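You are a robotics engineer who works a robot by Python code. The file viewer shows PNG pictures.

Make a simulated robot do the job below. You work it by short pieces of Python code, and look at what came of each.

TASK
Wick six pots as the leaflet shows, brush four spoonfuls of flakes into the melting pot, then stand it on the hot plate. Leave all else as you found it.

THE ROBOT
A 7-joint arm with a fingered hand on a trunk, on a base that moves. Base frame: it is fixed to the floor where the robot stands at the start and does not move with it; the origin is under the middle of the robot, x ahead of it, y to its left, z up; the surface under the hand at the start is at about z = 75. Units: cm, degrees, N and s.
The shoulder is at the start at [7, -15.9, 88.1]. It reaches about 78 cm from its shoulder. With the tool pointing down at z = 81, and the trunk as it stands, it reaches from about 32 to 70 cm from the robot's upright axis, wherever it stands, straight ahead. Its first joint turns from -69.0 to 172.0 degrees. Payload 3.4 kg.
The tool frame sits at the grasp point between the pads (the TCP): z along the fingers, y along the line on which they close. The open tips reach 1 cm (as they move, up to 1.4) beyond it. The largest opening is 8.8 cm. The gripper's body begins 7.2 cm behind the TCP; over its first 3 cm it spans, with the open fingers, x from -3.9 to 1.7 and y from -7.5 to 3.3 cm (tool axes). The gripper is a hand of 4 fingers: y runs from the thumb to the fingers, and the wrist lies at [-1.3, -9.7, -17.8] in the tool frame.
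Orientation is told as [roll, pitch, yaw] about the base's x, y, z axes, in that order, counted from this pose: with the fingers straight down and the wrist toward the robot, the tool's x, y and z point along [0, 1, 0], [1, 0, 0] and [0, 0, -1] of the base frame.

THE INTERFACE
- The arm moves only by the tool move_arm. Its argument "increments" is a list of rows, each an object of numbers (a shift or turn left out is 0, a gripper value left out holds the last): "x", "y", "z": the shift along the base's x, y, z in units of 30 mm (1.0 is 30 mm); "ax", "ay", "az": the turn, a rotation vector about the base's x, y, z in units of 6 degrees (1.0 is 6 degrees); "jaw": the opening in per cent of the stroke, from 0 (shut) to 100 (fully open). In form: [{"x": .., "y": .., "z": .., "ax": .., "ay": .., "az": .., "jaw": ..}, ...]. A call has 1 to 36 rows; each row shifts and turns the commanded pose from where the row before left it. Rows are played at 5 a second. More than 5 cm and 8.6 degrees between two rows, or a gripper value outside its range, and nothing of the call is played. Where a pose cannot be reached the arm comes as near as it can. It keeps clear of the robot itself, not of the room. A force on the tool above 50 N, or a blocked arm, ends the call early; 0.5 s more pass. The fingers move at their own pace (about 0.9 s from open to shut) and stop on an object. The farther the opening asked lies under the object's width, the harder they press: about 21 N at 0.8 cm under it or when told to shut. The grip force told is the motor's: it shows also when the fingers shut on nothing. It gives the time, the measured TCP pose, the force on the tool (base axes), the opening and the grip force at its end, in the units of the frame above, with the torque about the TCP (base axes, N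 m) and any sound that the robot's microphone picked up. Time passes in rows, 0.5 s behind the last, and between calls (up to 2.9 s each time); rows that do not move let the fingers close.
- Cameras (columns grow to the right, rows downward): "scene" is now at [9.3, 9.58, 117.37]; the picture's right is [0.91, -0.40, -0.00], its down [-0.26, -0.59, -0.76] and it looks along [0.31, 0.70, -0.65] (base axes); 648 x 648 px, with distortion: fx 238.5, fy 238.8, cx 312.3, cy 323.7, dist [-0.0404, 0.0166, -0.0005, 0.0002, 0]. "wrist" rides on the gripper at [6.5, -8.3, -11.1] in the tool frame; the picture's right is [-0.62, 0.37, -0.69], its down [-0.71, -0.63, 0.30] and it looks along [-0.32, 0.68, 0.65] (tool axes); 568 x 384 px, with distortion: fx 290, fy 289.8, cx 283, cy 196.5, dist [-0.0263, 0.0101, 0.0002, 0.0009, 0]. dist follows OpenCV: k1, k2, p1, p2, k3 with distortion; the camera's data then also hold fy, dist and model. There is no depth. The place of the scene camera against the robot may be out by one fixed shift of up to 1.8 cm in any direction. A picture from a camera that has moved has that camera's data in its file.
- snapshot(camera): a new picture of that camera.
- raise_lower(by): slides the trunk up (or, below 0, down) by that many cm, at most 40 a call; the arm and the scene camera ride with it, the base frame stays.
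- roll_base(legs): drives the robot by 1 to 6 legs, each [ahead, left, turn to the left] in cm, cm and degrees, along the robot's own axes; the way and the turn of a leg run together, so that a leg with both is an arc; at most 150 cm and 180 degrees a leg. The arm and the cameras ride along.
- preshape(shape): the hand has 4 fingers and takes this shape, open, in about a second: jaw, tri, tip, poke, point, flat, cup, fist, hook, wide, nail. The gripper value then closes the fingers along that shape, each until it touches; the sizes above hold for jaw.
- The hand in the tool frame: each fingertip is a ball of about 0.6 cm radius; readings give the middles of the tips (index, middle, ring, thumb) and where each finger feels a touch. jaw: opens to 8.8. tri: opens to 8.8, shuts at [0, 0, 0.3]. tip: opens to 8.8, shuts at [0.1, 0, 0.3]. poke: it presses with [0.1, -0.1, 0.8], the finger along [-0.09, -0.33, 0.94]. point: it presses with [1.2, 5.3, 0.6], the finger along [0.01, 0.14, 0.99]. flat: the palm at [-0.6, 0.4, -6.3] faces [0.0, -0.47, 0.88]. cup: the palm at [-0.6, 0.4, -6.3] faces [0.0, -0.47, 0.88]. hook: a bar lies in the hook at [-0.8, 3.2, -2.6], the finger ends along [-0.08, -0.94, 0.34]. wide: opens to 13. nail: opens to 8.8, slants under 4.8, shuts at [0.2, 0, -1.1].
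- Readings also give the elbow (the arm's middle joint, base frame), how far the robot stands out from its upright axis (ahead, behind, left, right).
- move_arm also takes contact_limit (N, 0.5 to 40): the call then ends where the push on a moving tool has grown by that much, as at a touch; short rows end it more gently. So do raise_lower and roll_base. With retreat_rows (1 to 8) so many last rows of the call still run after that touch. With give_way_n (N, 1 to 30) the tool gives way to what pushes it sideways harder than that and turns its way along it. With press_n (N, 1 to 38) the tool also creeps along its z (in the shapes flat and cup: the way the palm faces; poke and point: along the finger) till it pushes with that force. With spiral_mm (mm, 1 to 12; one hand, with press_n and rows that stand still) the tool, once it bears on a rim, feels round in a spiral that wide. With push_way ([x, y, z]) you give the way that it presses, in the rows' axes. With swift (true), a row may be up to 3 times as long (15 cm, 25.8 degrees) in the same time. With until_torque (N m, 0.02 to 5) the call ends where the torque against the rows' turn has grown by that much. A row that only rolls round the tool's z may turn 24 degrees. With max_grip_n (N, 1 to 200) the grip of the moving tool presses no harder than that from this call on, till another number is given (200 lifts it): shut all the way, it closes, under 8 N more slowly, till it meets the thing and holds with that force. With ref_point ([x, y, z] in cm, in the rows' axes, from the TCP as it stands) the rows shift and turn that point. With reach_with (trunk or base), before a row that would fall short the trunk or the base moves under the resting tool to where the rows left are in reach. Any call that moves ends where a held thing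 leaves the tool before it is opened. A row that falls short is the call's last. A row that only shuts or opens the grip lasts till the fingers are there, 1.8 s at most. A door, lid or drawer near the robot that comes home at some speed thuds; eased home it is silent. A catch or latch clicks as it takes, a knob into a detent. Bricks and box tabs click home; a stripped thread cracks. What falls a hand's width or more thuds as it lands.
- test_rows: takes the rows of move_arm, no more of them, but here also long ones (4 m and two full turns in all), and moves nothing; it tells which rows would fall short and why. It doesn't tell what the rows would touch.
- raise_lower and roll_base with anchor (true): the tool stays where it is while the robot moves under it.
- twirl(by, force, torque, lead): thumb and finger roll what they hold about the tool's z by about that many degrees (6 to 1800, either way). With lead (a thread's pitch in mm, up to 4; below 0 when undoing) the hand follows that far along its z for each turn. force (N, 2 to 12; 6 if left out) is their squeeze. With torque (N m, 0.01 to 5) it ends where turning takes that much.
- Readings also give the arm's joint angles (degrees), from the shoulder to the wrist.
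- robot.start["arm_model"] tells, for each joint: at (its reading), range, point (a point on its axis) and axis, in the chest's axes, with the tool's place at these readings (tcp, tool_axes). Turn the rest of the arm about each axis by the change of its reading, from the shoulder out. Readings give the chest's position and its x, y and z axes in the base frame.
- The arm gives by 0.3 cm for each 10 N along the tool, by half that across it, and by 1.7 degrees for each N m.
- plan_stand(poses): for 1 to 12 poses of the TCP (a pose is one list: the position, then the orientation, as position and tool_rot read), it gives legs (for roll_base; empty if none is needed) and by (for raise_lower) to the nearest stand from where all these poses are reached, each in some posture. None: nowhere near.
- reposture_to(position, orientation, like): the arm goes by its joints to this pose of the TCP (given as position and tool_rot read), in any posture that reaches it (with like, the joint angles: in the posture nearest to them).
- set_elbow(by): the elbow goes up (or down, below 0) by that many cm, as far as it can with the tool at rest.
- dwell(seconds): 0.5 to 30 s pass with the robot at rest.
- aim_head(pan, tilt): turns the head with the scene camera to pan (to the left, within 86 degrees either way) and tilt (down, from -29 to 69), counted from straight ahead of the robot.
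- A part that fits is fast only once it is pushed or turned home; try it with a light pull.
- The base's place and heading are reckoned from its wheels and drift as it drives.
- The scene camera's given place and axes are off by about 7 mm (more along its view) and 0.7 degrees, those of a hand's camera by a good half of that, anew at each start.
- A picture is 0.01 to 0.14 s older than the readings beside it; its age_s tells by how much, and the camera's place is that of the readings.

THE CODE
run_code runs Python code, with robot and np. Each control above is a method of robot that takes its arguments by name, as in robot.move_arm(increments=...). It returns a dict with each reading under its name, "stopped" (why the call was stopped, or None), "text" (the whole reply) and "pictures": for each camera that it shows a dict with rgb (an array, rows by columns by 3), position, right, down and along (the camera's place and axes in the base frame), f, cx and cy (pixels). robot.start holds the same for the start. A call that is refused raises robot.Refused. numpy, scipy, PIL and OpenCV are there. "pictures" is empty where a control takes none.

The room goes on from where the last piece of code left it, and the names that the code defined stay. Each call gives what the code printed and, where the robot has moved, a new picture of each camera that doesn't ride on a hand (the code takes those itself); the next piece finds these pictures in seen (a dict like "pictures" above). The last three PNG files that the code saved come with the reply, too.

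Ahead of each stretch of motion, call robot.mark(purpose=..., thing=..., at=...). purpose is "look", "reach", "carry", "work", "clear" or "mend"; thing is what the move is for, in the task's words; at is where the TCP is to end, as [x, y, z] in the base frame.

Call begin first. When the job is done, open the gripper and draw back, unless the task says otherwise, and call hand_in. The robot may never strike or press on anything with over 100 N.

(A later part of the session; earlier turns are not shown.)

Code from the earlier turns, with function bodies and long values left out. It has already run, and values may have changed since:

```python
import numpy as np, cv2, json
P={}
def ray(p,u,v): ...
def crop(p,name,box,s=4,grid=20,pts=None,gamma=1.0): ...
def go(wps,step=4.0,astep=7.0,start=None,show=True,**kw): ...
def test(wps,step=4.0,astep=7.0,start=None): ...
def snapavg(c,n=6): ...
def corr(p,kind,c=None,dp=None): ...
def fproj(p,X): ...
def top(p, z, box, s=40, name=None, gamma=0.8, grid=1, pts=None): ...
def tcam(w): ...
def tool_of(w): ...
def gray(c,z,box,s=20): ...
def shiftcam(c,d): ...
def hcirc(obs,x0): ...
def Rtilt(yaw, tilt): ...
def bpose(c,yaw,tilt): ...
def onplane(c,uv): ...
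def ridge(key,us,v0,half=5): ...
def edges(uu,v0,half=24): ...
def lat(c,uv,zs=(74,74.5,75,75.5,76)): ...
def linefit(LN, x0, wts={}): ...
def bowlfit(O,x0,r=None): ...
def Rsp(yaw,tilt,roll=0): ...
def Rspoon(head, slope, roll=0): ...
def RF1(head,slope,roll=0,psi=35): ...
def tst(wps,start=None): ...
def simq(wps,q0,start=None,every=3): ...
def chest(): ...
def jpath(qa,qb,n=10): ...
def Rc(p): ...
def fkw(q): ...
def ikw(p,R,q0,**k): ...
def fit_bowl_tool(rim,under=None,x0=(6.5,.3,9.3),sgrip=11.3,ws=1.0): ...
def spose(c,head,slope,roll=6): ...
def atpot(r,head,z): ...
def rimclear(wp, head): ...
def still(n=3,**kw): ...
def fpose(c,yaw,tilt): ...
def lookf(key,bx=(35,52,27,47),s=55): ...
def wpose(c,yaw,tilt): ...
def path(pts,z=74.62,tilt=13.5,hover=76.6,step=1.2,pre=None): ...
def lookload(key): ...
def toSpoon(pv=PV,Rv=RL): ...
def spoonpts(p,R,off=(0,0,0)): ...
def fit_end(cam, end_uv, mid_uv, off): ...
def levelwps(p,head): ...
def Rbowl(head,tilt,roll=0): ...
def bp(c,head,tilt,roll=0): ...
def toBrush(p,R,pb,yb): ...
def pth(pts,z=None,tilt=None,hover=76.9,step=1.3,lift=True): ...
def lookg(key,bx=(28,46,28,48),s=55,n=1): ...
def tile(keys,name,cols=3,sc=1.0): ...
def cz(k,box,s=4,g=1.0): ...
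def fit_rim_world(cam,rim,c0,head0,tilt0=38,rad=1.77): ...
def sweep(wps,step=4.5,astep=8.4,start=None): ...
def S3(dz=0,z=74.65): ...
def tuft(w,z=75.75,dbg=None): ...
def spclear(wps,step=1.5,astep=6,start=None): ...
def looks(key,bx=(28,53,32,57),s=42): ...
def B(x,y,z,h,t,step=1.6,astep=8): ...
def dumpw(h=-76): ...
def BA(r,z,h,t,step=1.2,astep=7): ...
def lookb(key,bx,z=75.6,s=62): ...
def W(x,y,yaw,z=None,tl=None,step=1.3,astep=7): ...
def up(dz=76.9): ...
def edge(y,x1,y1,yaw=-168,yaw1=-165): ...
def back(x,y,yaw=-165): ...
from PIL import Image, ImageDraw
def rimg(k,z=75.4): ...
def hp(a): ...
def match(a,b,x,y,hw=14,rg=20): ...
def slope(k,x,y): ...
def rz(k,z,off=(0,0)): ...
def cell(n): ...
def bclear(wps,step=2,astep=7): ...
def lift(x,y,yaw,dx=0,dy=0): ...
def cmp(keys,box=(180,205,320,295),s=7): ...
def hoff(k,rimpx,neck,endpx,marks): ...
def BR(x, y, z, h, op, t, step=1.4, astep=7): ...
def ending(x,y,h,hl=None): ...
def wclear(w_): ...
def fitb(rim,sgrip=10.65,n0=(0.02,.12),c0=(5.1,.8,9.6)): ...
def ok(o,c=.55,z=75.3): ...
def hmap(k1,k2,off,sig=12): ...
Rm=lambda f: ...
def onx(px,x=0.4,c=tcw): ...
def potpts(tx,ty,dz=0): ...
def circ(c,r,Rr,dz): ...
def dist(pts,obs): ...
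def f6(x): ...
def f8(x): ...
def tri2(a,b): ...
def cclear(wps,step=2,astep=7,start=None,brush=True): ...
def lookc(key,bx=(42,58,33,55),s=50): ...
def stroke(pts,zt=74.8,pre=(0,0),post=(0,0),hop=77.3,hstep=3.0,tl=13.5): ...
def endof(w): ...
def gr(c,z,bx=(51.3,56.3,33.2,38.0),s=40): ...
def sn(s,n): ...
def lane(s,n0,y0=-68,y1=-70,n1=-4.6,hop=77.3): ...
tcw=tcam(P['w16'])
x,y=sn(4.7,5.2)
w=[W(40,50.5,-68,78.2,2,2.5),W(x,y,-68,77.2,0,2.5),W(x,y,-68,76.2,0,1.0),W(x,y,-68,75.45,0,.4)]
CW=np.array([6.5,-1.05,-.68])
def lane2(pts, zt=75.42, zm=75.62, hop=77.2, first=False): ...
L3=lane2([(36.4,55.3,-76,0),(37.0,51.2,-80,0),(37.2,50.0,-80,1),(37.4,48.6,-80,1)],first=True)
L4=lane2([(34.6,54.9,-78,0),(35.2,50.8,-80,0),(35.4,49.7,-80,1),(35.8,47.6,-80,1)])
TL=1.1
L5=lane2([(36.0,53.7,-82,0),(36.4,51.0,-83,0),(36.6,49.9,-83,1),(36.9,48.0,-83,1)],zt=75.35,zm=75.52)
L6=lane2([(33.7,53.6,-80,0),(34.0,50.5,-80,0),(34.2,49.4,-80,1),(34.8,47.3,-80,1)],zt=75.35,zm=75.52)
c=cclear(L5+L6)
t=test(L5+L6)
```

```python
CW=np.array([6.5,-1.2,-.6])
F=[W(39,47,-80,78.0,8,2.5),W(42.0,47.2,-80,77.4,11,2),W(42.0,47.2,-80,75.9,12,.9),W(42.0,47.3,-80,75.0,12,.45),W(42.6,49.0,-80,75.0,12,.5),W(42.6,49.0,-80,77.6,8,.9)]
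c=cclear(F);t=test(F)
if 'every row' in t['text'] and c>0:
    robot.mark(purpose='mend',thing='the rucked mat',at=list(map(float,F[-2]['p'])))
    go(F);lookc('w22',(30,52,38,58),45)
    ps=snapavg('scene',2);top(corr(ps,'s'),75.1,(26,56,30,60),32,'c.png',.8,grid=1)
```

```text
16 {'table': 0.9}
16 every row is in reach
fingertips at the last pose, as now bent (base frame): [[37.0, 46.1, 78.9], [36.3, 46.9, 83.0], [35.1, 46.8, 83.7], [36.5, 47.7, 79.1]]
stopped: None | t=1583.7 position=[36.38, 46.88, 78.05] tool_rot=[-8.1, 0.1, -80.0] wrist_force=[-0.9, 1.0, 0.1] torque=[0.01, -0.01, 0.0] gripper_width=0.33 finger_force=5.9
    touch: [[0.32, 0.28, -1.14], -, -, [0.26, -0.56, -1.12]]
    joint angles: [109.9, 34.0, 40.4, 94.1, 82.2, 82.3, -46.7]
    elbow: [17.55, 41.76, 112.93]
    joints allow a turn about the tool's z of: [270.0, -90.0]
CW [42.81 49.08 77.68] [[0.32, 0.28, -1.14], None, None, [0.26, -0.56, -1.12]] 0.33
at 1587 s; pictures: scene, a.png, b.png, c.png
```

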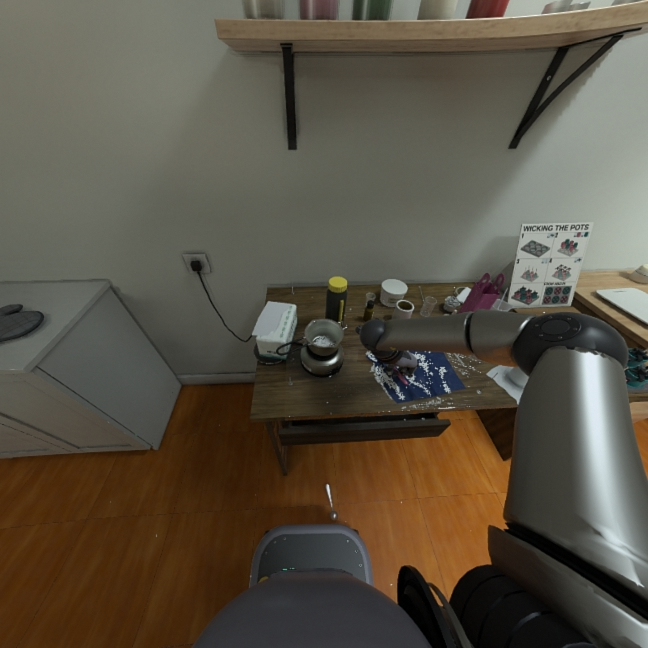

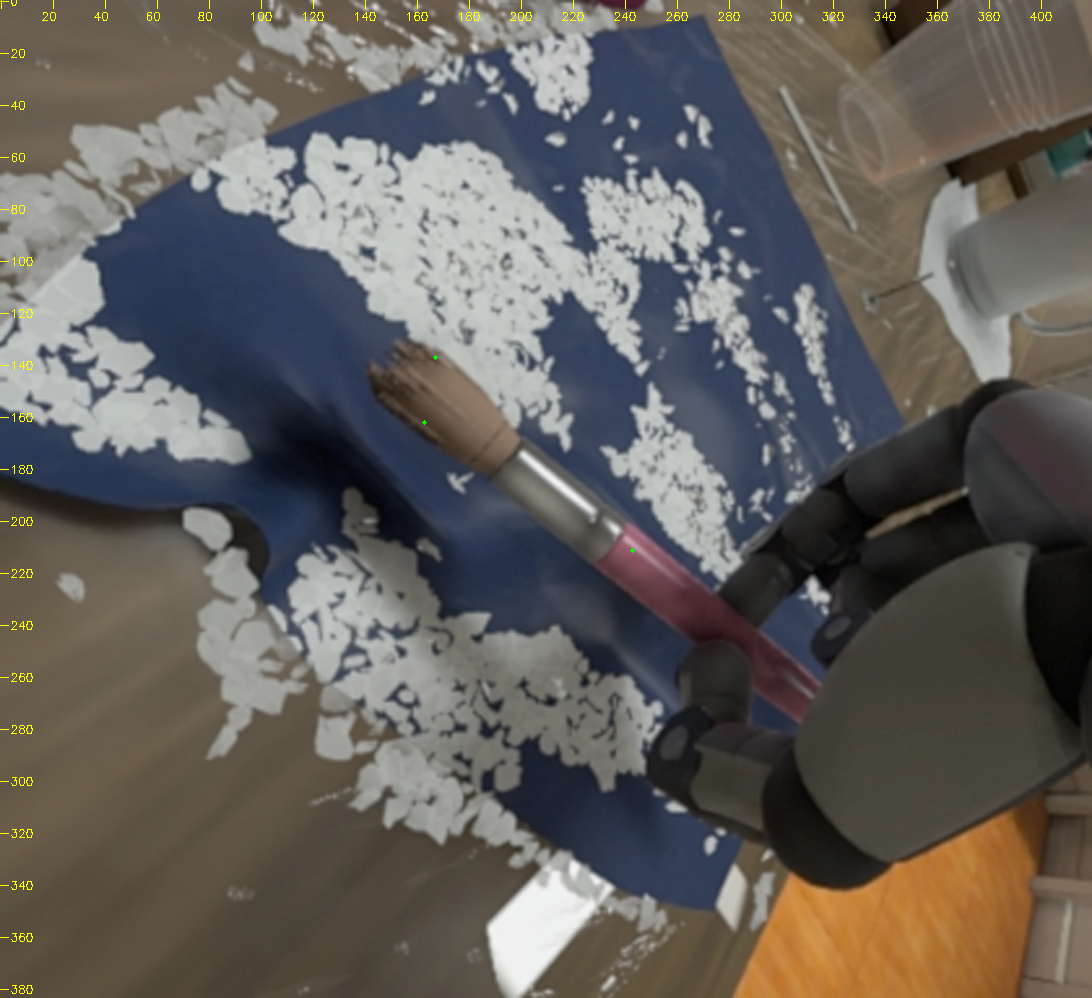

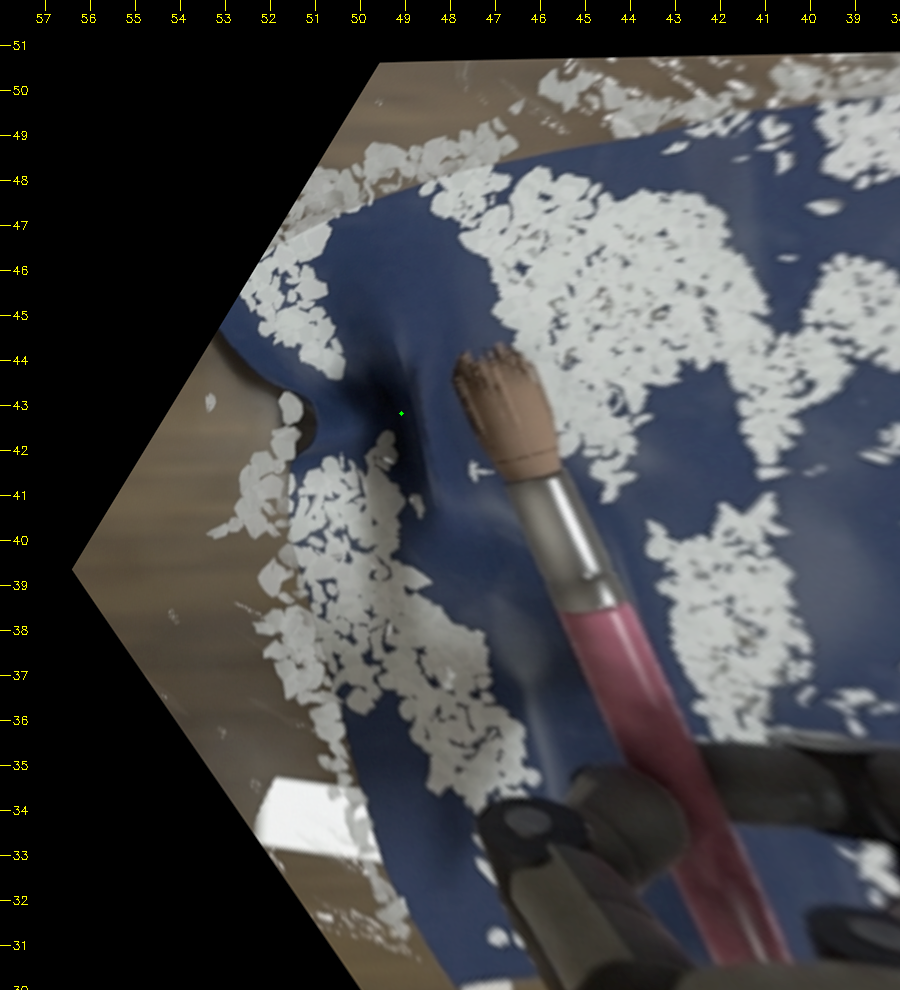

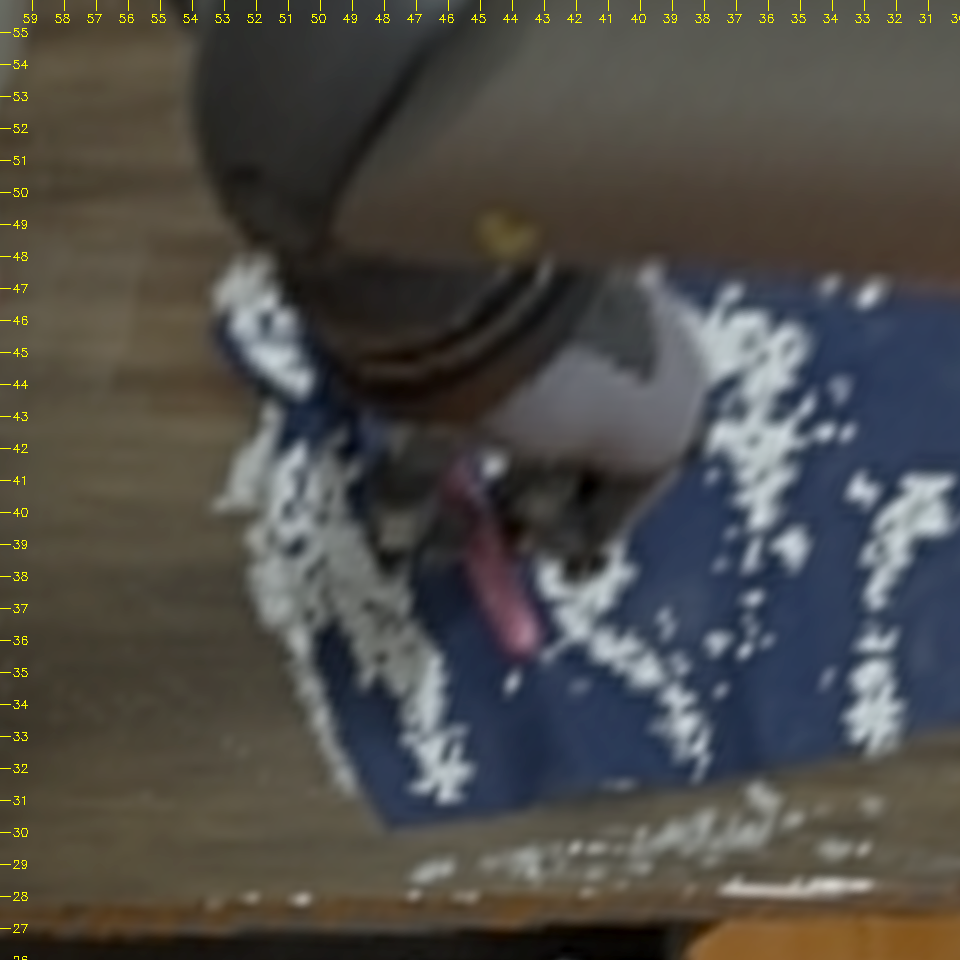

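```python
CW=np.array([6.5,-1.05,-.72]);TL=8
G=[W(36,49.5,-50,78.0,6,3.0,8)]+lane2([(29.9,49.2,-22,0),(33,50.35,-24,0),(35,51.05,-26,0),(37,51.75,-28,0),(38.6,52.1,-38,0),(39.6,51.5,-56,0),(40.0,50.2,-68,1),(40.2,47.6,-74,1)],zt=75.36,zm=75.6)
c=cclear(G);t=test(G)
if 'every row' in t['text'] and c>0:
    robot.mark(purpose='work',thing='brush stray flakes back onto the mat',at=list(map(float,G[-1]['p'])))
    go(G);lookc('w23',(28,50,38,58),45)
    ps=snapavg('scene',2);top(corr(ps,'s'),75.1,(26,56,30,60),32,'c.png',.8,grid=1)
```

```text
29 {'table': 0.8}
29 every row is in reach
fingertips at the last pose, as now bent (base frame): [[34.8, 44.0, 78.0], [34.0, 44.7, 82.0], [32.8, 44.5, 82.7], [34.2, 45.6, 78.1]]
stopped: None | t=1596.2 position=[34.28, 44.8, 77.06] tool_rot=[-7.1, -0.2, -74.0] wrist_force=[-0.8, 0.5, -1.1] torque=[0.0, 0.0, 0.02] gripper_width=0.33 finger_force=6.0
    touch: [[0.33, 0.34, -1.05], -, -, [0.18, -0.52, -1.09]]
    joint angles: [111.7, 40.6, 37.3, 103.0, 73.3, 79.3, -46.5]
    elbow: [15.33, 38.75, 113.16]
    joints allow a turn about the tool's z of: [280.0, -90.0]
CW [40.37 47.5  76.86] [[0.33, 0.34, -1.05], None, None, [0.18, -0.52, -1.09]] 0.33
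at 1599 s; pictures: scene, a.png, b.png, c.png
```

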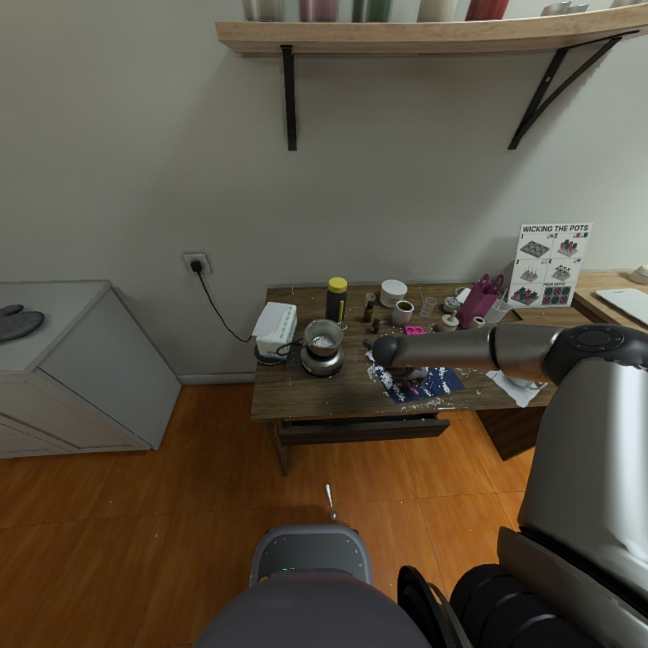

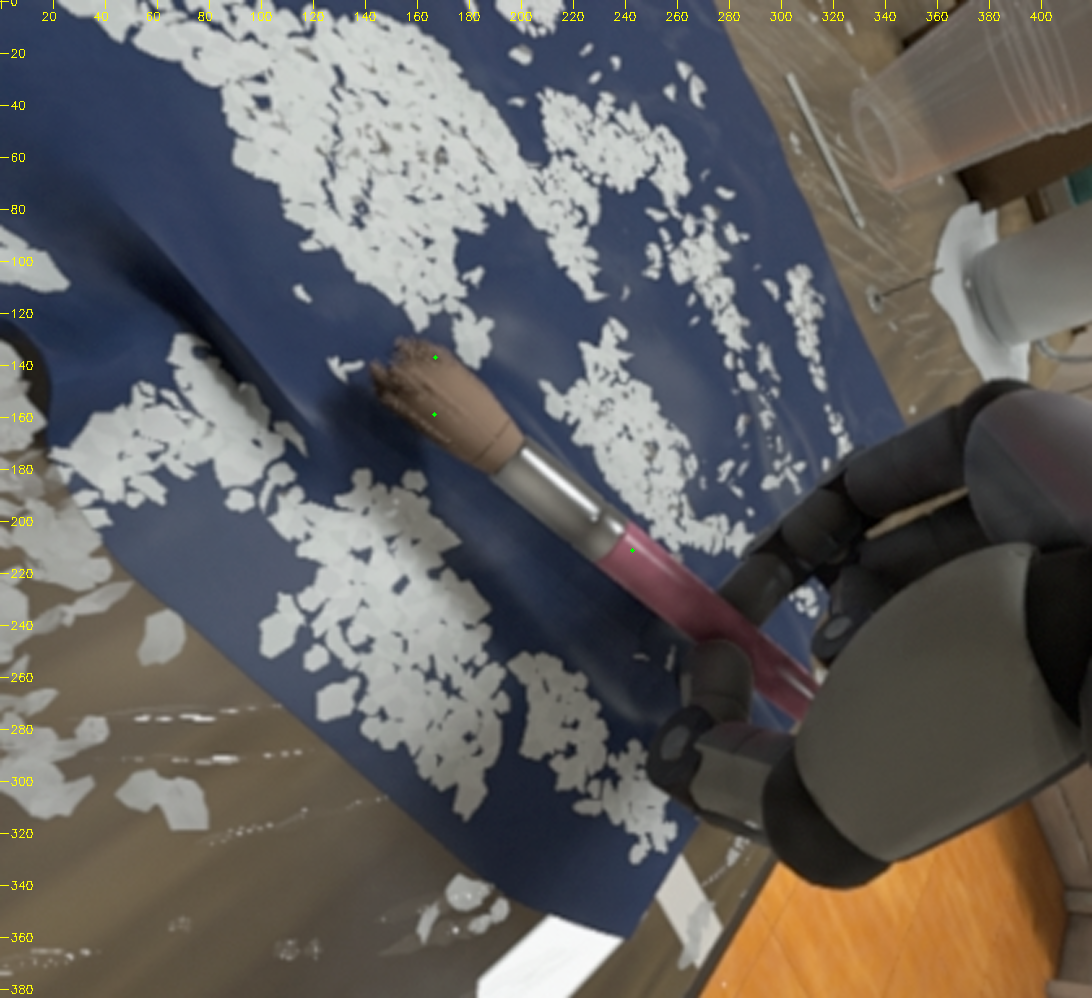

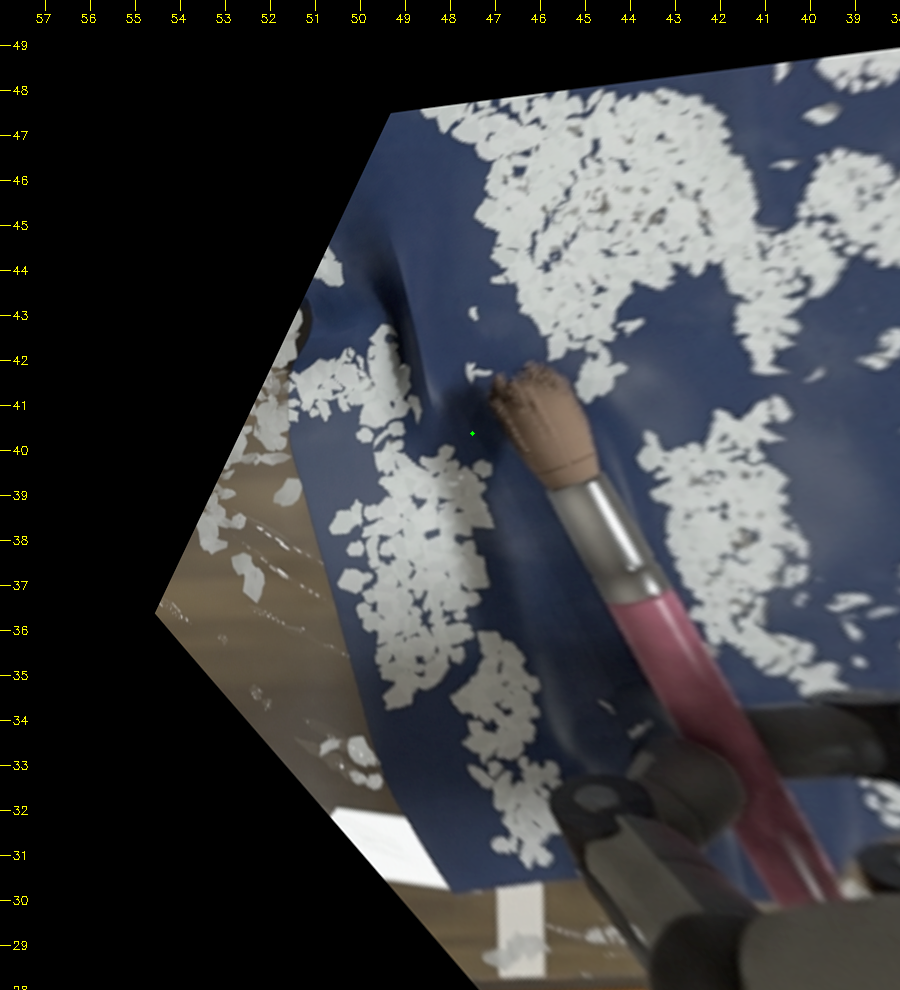

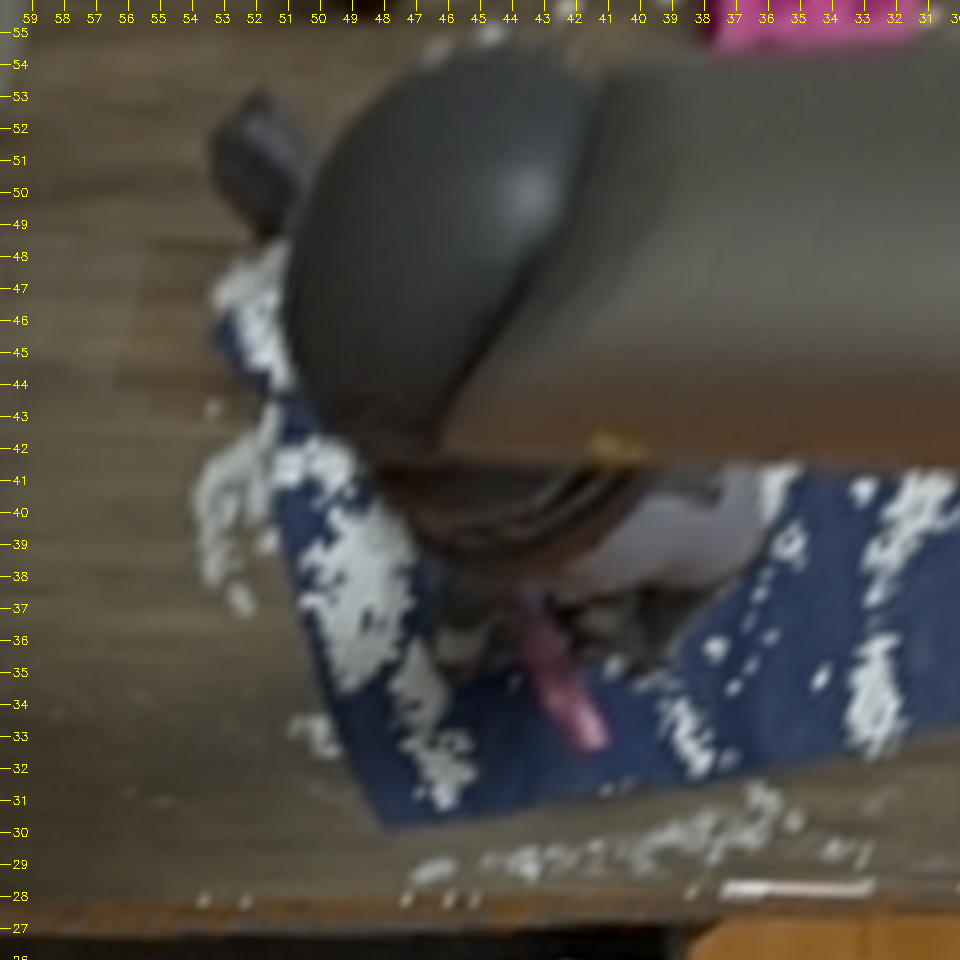

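```python
TL=3.5
H1=lane2([(41.1,54.9,-62,0),(41.3,52.4,-76,0),(41.2,51.2,-80,1),(40.9,49.4,-82,1)],zt=75.33,zm=75.55)
H2=lane2([(39.2,54.7,-74,0),(39.5,52.0,-80,0),(39.6,50.8,-80,1),(39.7,48.9,-80,1)],zt=75.33,zm=75.55)
c=cclear(H1+H2);t=test(H1+H2)
if 'every row' in t['text'] and c>0:
    go(H1+H2);lookc('w24',(28,50,38,58),45)
    ps=snapavg('scene',2);top(corr(ps,'s'),75.1,(26,56,30,60),32,'c.png',.8,grid=1)
```

```text
26 {'pot': 1.5, 'table': 0.2}
26 every row is in reach
fingertips at the last pose, as now bent (base frame): [[33.9, 45.9, 77.5], [32.8, 46.6, 81.5], [31.5, 46.5, 82.1], [33.4, 47.5, 77.6]]
stopped: None | t=1607.8 position=[33.39, 46.47, 76.57] tool_rot=[-2.5, -0.1, -80.0] wrist_force=[-0.7, 0.4, -1.0] torque=[0.0, -0.02, -0.02] gripper_width=0.33 finger_force=6.3
    touch: [[0.37, 0.29, -1.03], -, -, [0.18, -0.62, -1.1]]
    joint angles: [110.3, 40.3, 39.2, 105.9, 72.9, 81.0, -35.4]
    elbow: [15.71, 38.93, 112.49]
    joints allow a turn about the tool's z of: [240.0, -270.0]
CW [39.72 48.6  76.9 ] [[0.37, 0.29, -1.03], None, None, [0.18, -0.62, -1.1]] 0.33
at 1611 s; pictures: scene, a.png, b.png, c.png
```

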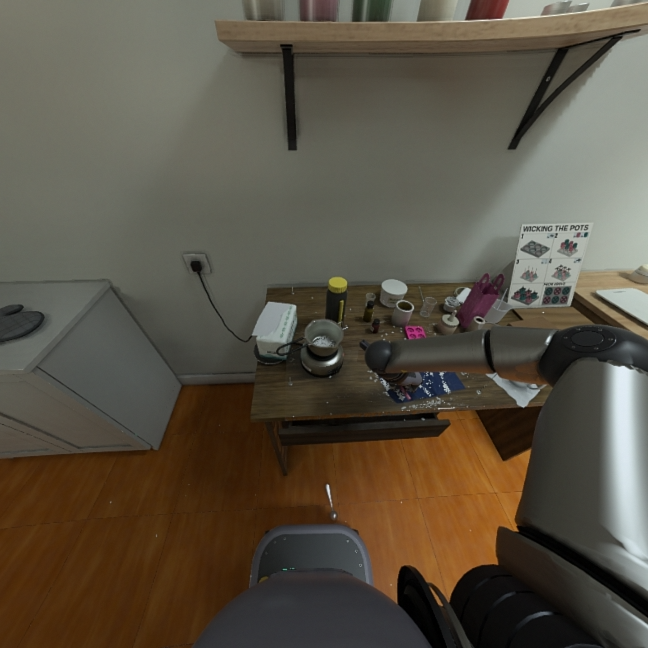

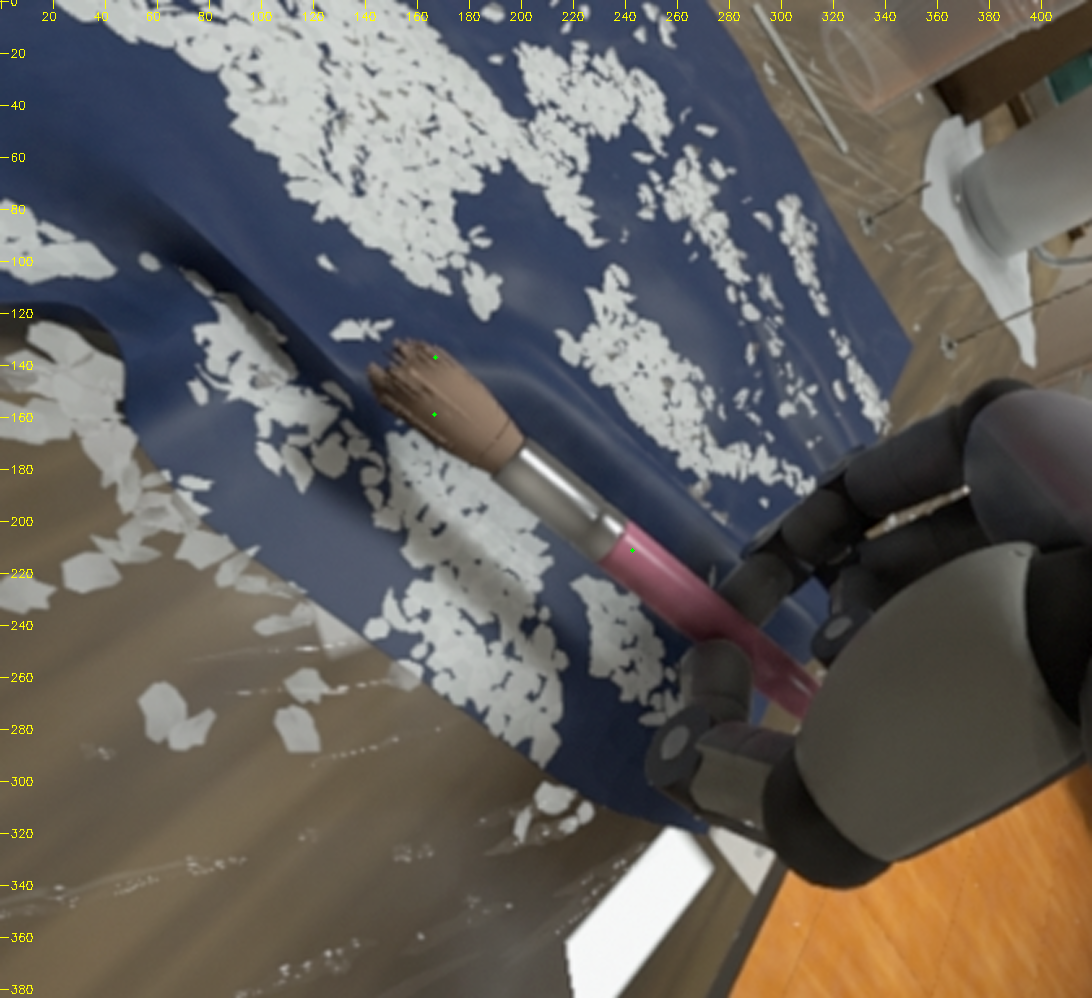

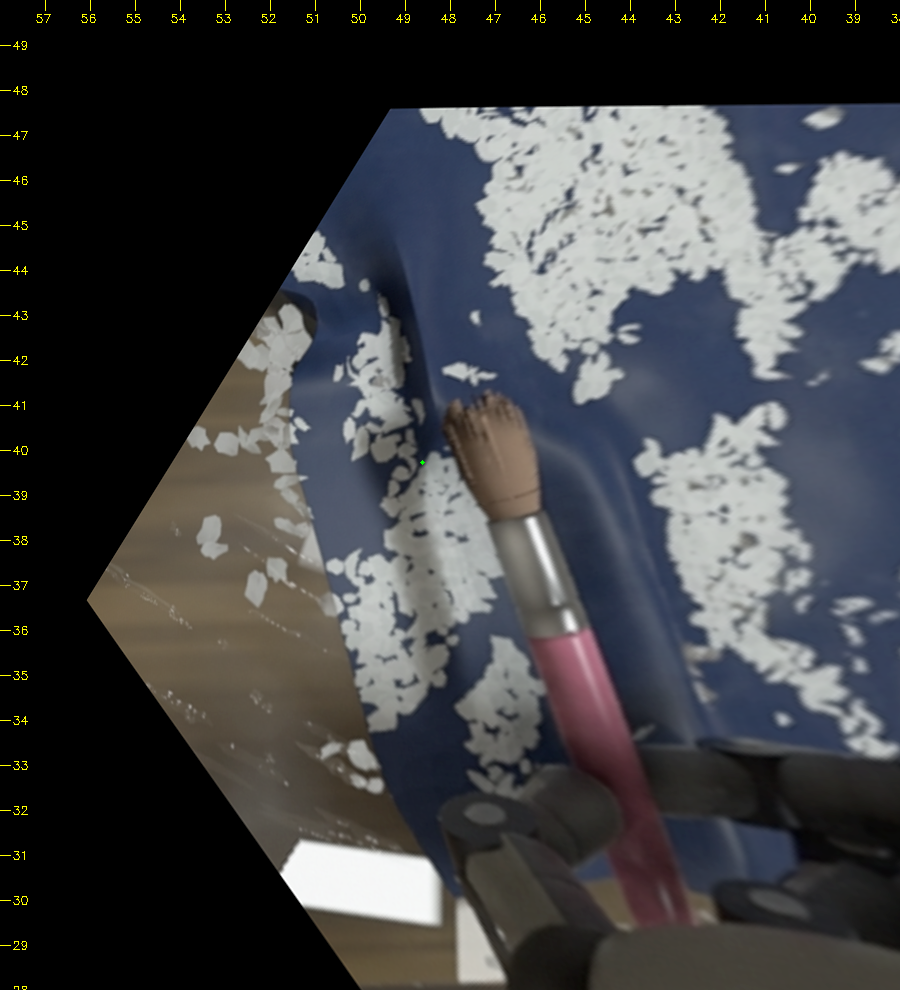

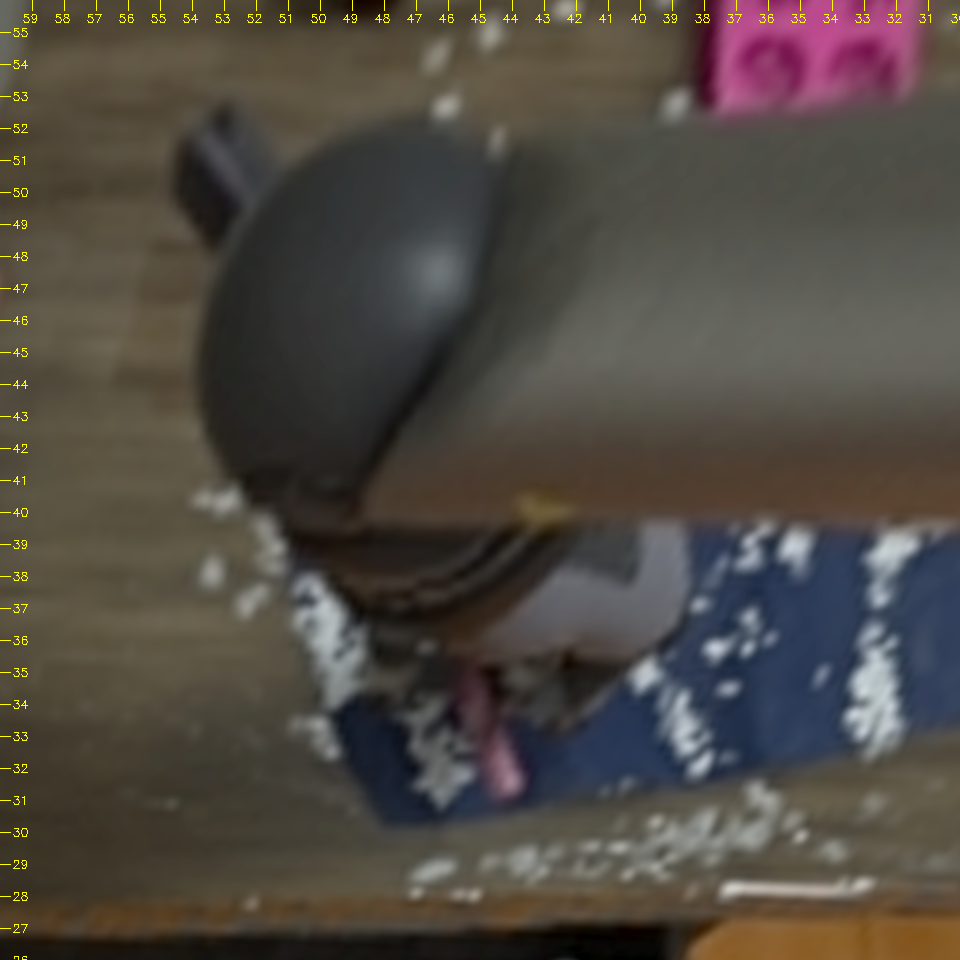

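```python
F=[W(35,48.6,-80,77.6,7,2.5),W(32.9,48.3,-80,76.6,11,1.6),W(32.9,48.3,-80,74.9,12,.5),W(31.7,49.7,-80,74.9,12,.45),W(31.7,49.7,-80,77.4,8,.9),W(35,50,-78,78.6,6,2)]
c=cclear(F);t=test(F)
if 'every row' in t['text'] and c>0:
    robot.mark(purpose='mend',thing='the rucked mat',at=list(map(float,F[-3]['p'])))
    go(F);lookc('w25',(26,48,36,58),45)
    ps=snapavg('scene',2);top(corr(ps,'s'),75.1,(26,56,30,60),32,'c.png',.8,grid=1)
```

```text
18 {'table': 0.7}
18 every row is in reach
fingertips at the last pose, as now bent (base frame): [[29.4, 47.0, 79.5], [28.5, 47.8, 83.5], [27.3, 47.6, 84.2], [28.8, 48.7, 79.6]]
stopped: None | t=1617.8 position=[28.77, 47.69, 78.56] tool_rot=[-6.0, 0.2, -77.8] wrist_force=[1.1, -0.2, -0.5] torque=[0.04, -0.01, -0.02] gripper_width=0.33 finger_force=5.9
    touch: [[0.28, 0.32, -1.0], -, -, [0.18, -0.63, -1.03]]
    joint angles: [115.5, 43.2, 38.3, 116.9, 74.8, 85.7, -34.2]
    elbow: [14.13, 37.83, 114.18]
    joints allow a turn about the tool's z of: [240.0, -100.0]
CW [35.03 50.02 78.65] [[0.28, 0.32, -1.0], None, None, [0.18, -0.63, -1.03]] 0.33
at 1621 s; pictures: scene, a.png, b.png, c.png
```

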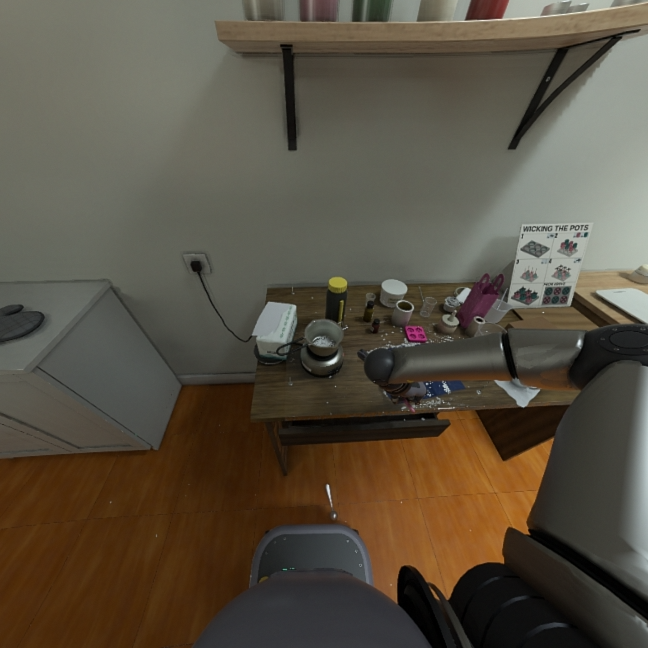

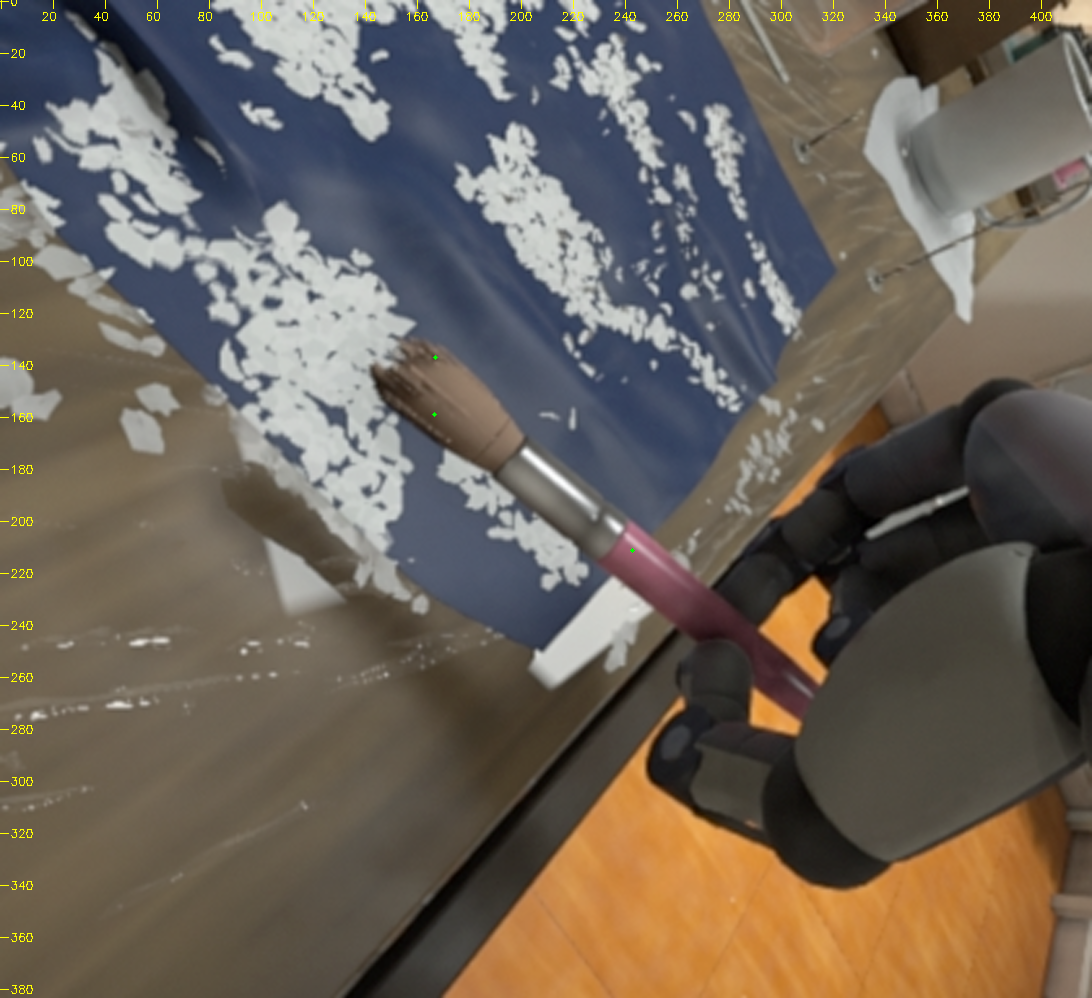

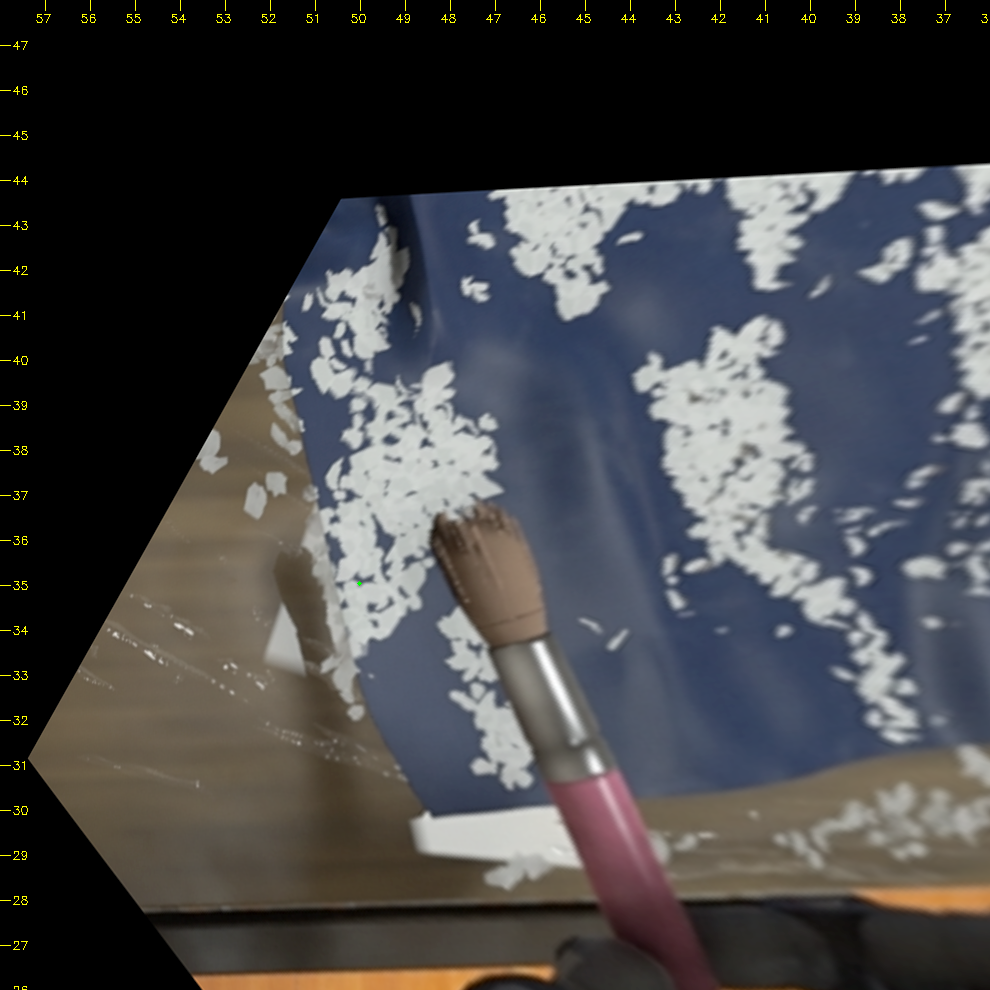

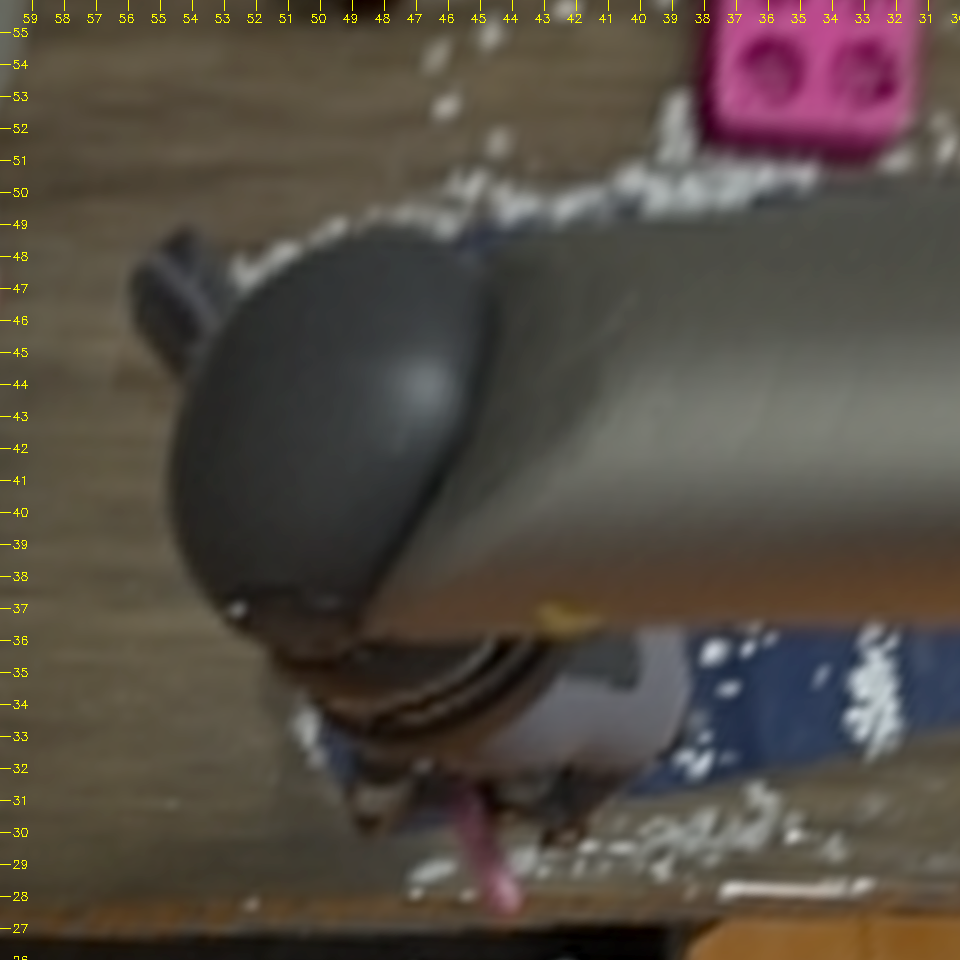

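```python
TL=2.2
I1=lane2([(37.7,54.3,-78,0),(38.0,51.7,-82,0),(38.2,50.6,-82,1),(38.9,46.5,-80,1),(39.2,44.8,-80,1)],zt=75.35,zm=75.6)
c=cclear(I1);t=test(I1)
if 'every row' in t['text'] and c>0:
    robot.mark(purpose='work',thing='brush stray flakes back onto the mat',at=list(map(float,I1[-1]['p'])))
    go(I1);lookc('w26',(26,48,36,58),45)
    ps=snapavg('scene',2);top(corr(ps,'s'),75.1,(26,56,30,60),32,'c.png',.8,grid=1)
```

```text
16 {'pot': 3.0, 'table': 0.1}
16 every row is in reach
fingertips at the last pose, as now bent (base frame): [[33.4, 42.0, 77.4], [32.3, 42.7, 81.3], [31.0, 42.6, 81.9], [32.9, 43.6, 77.5]]
stopped: None | t=1627.9 position=[32.98, 42.7, 76.39] tool_rot=[-1.4, -0.2, -79.9] wrist_force=[0.6, 0.0, 0.1] torque=[0.0, 0.01, 0.0] gripper_width=0.33 finger_force=5.2
    touch: [[0.3, 0.29, -0.89], -, -, [0.17, -0.53, -1.14]]
    joint angles: [112.6, 46.3, 35.5, 107.3, 68.4, 78.4, -37.7]
    elbow: [13.42, 36.81, 112.58]
    joints allow a turn about the tool's z of: [240.0, -270.0]
CW [39.25 44.82 76.91] [[0.3, 0.29, -0.89], None, None, [0.17, -0.53, -1.14]] 0.33
at 1631 s; pictures: scene, a.png, b.png, c.png
```

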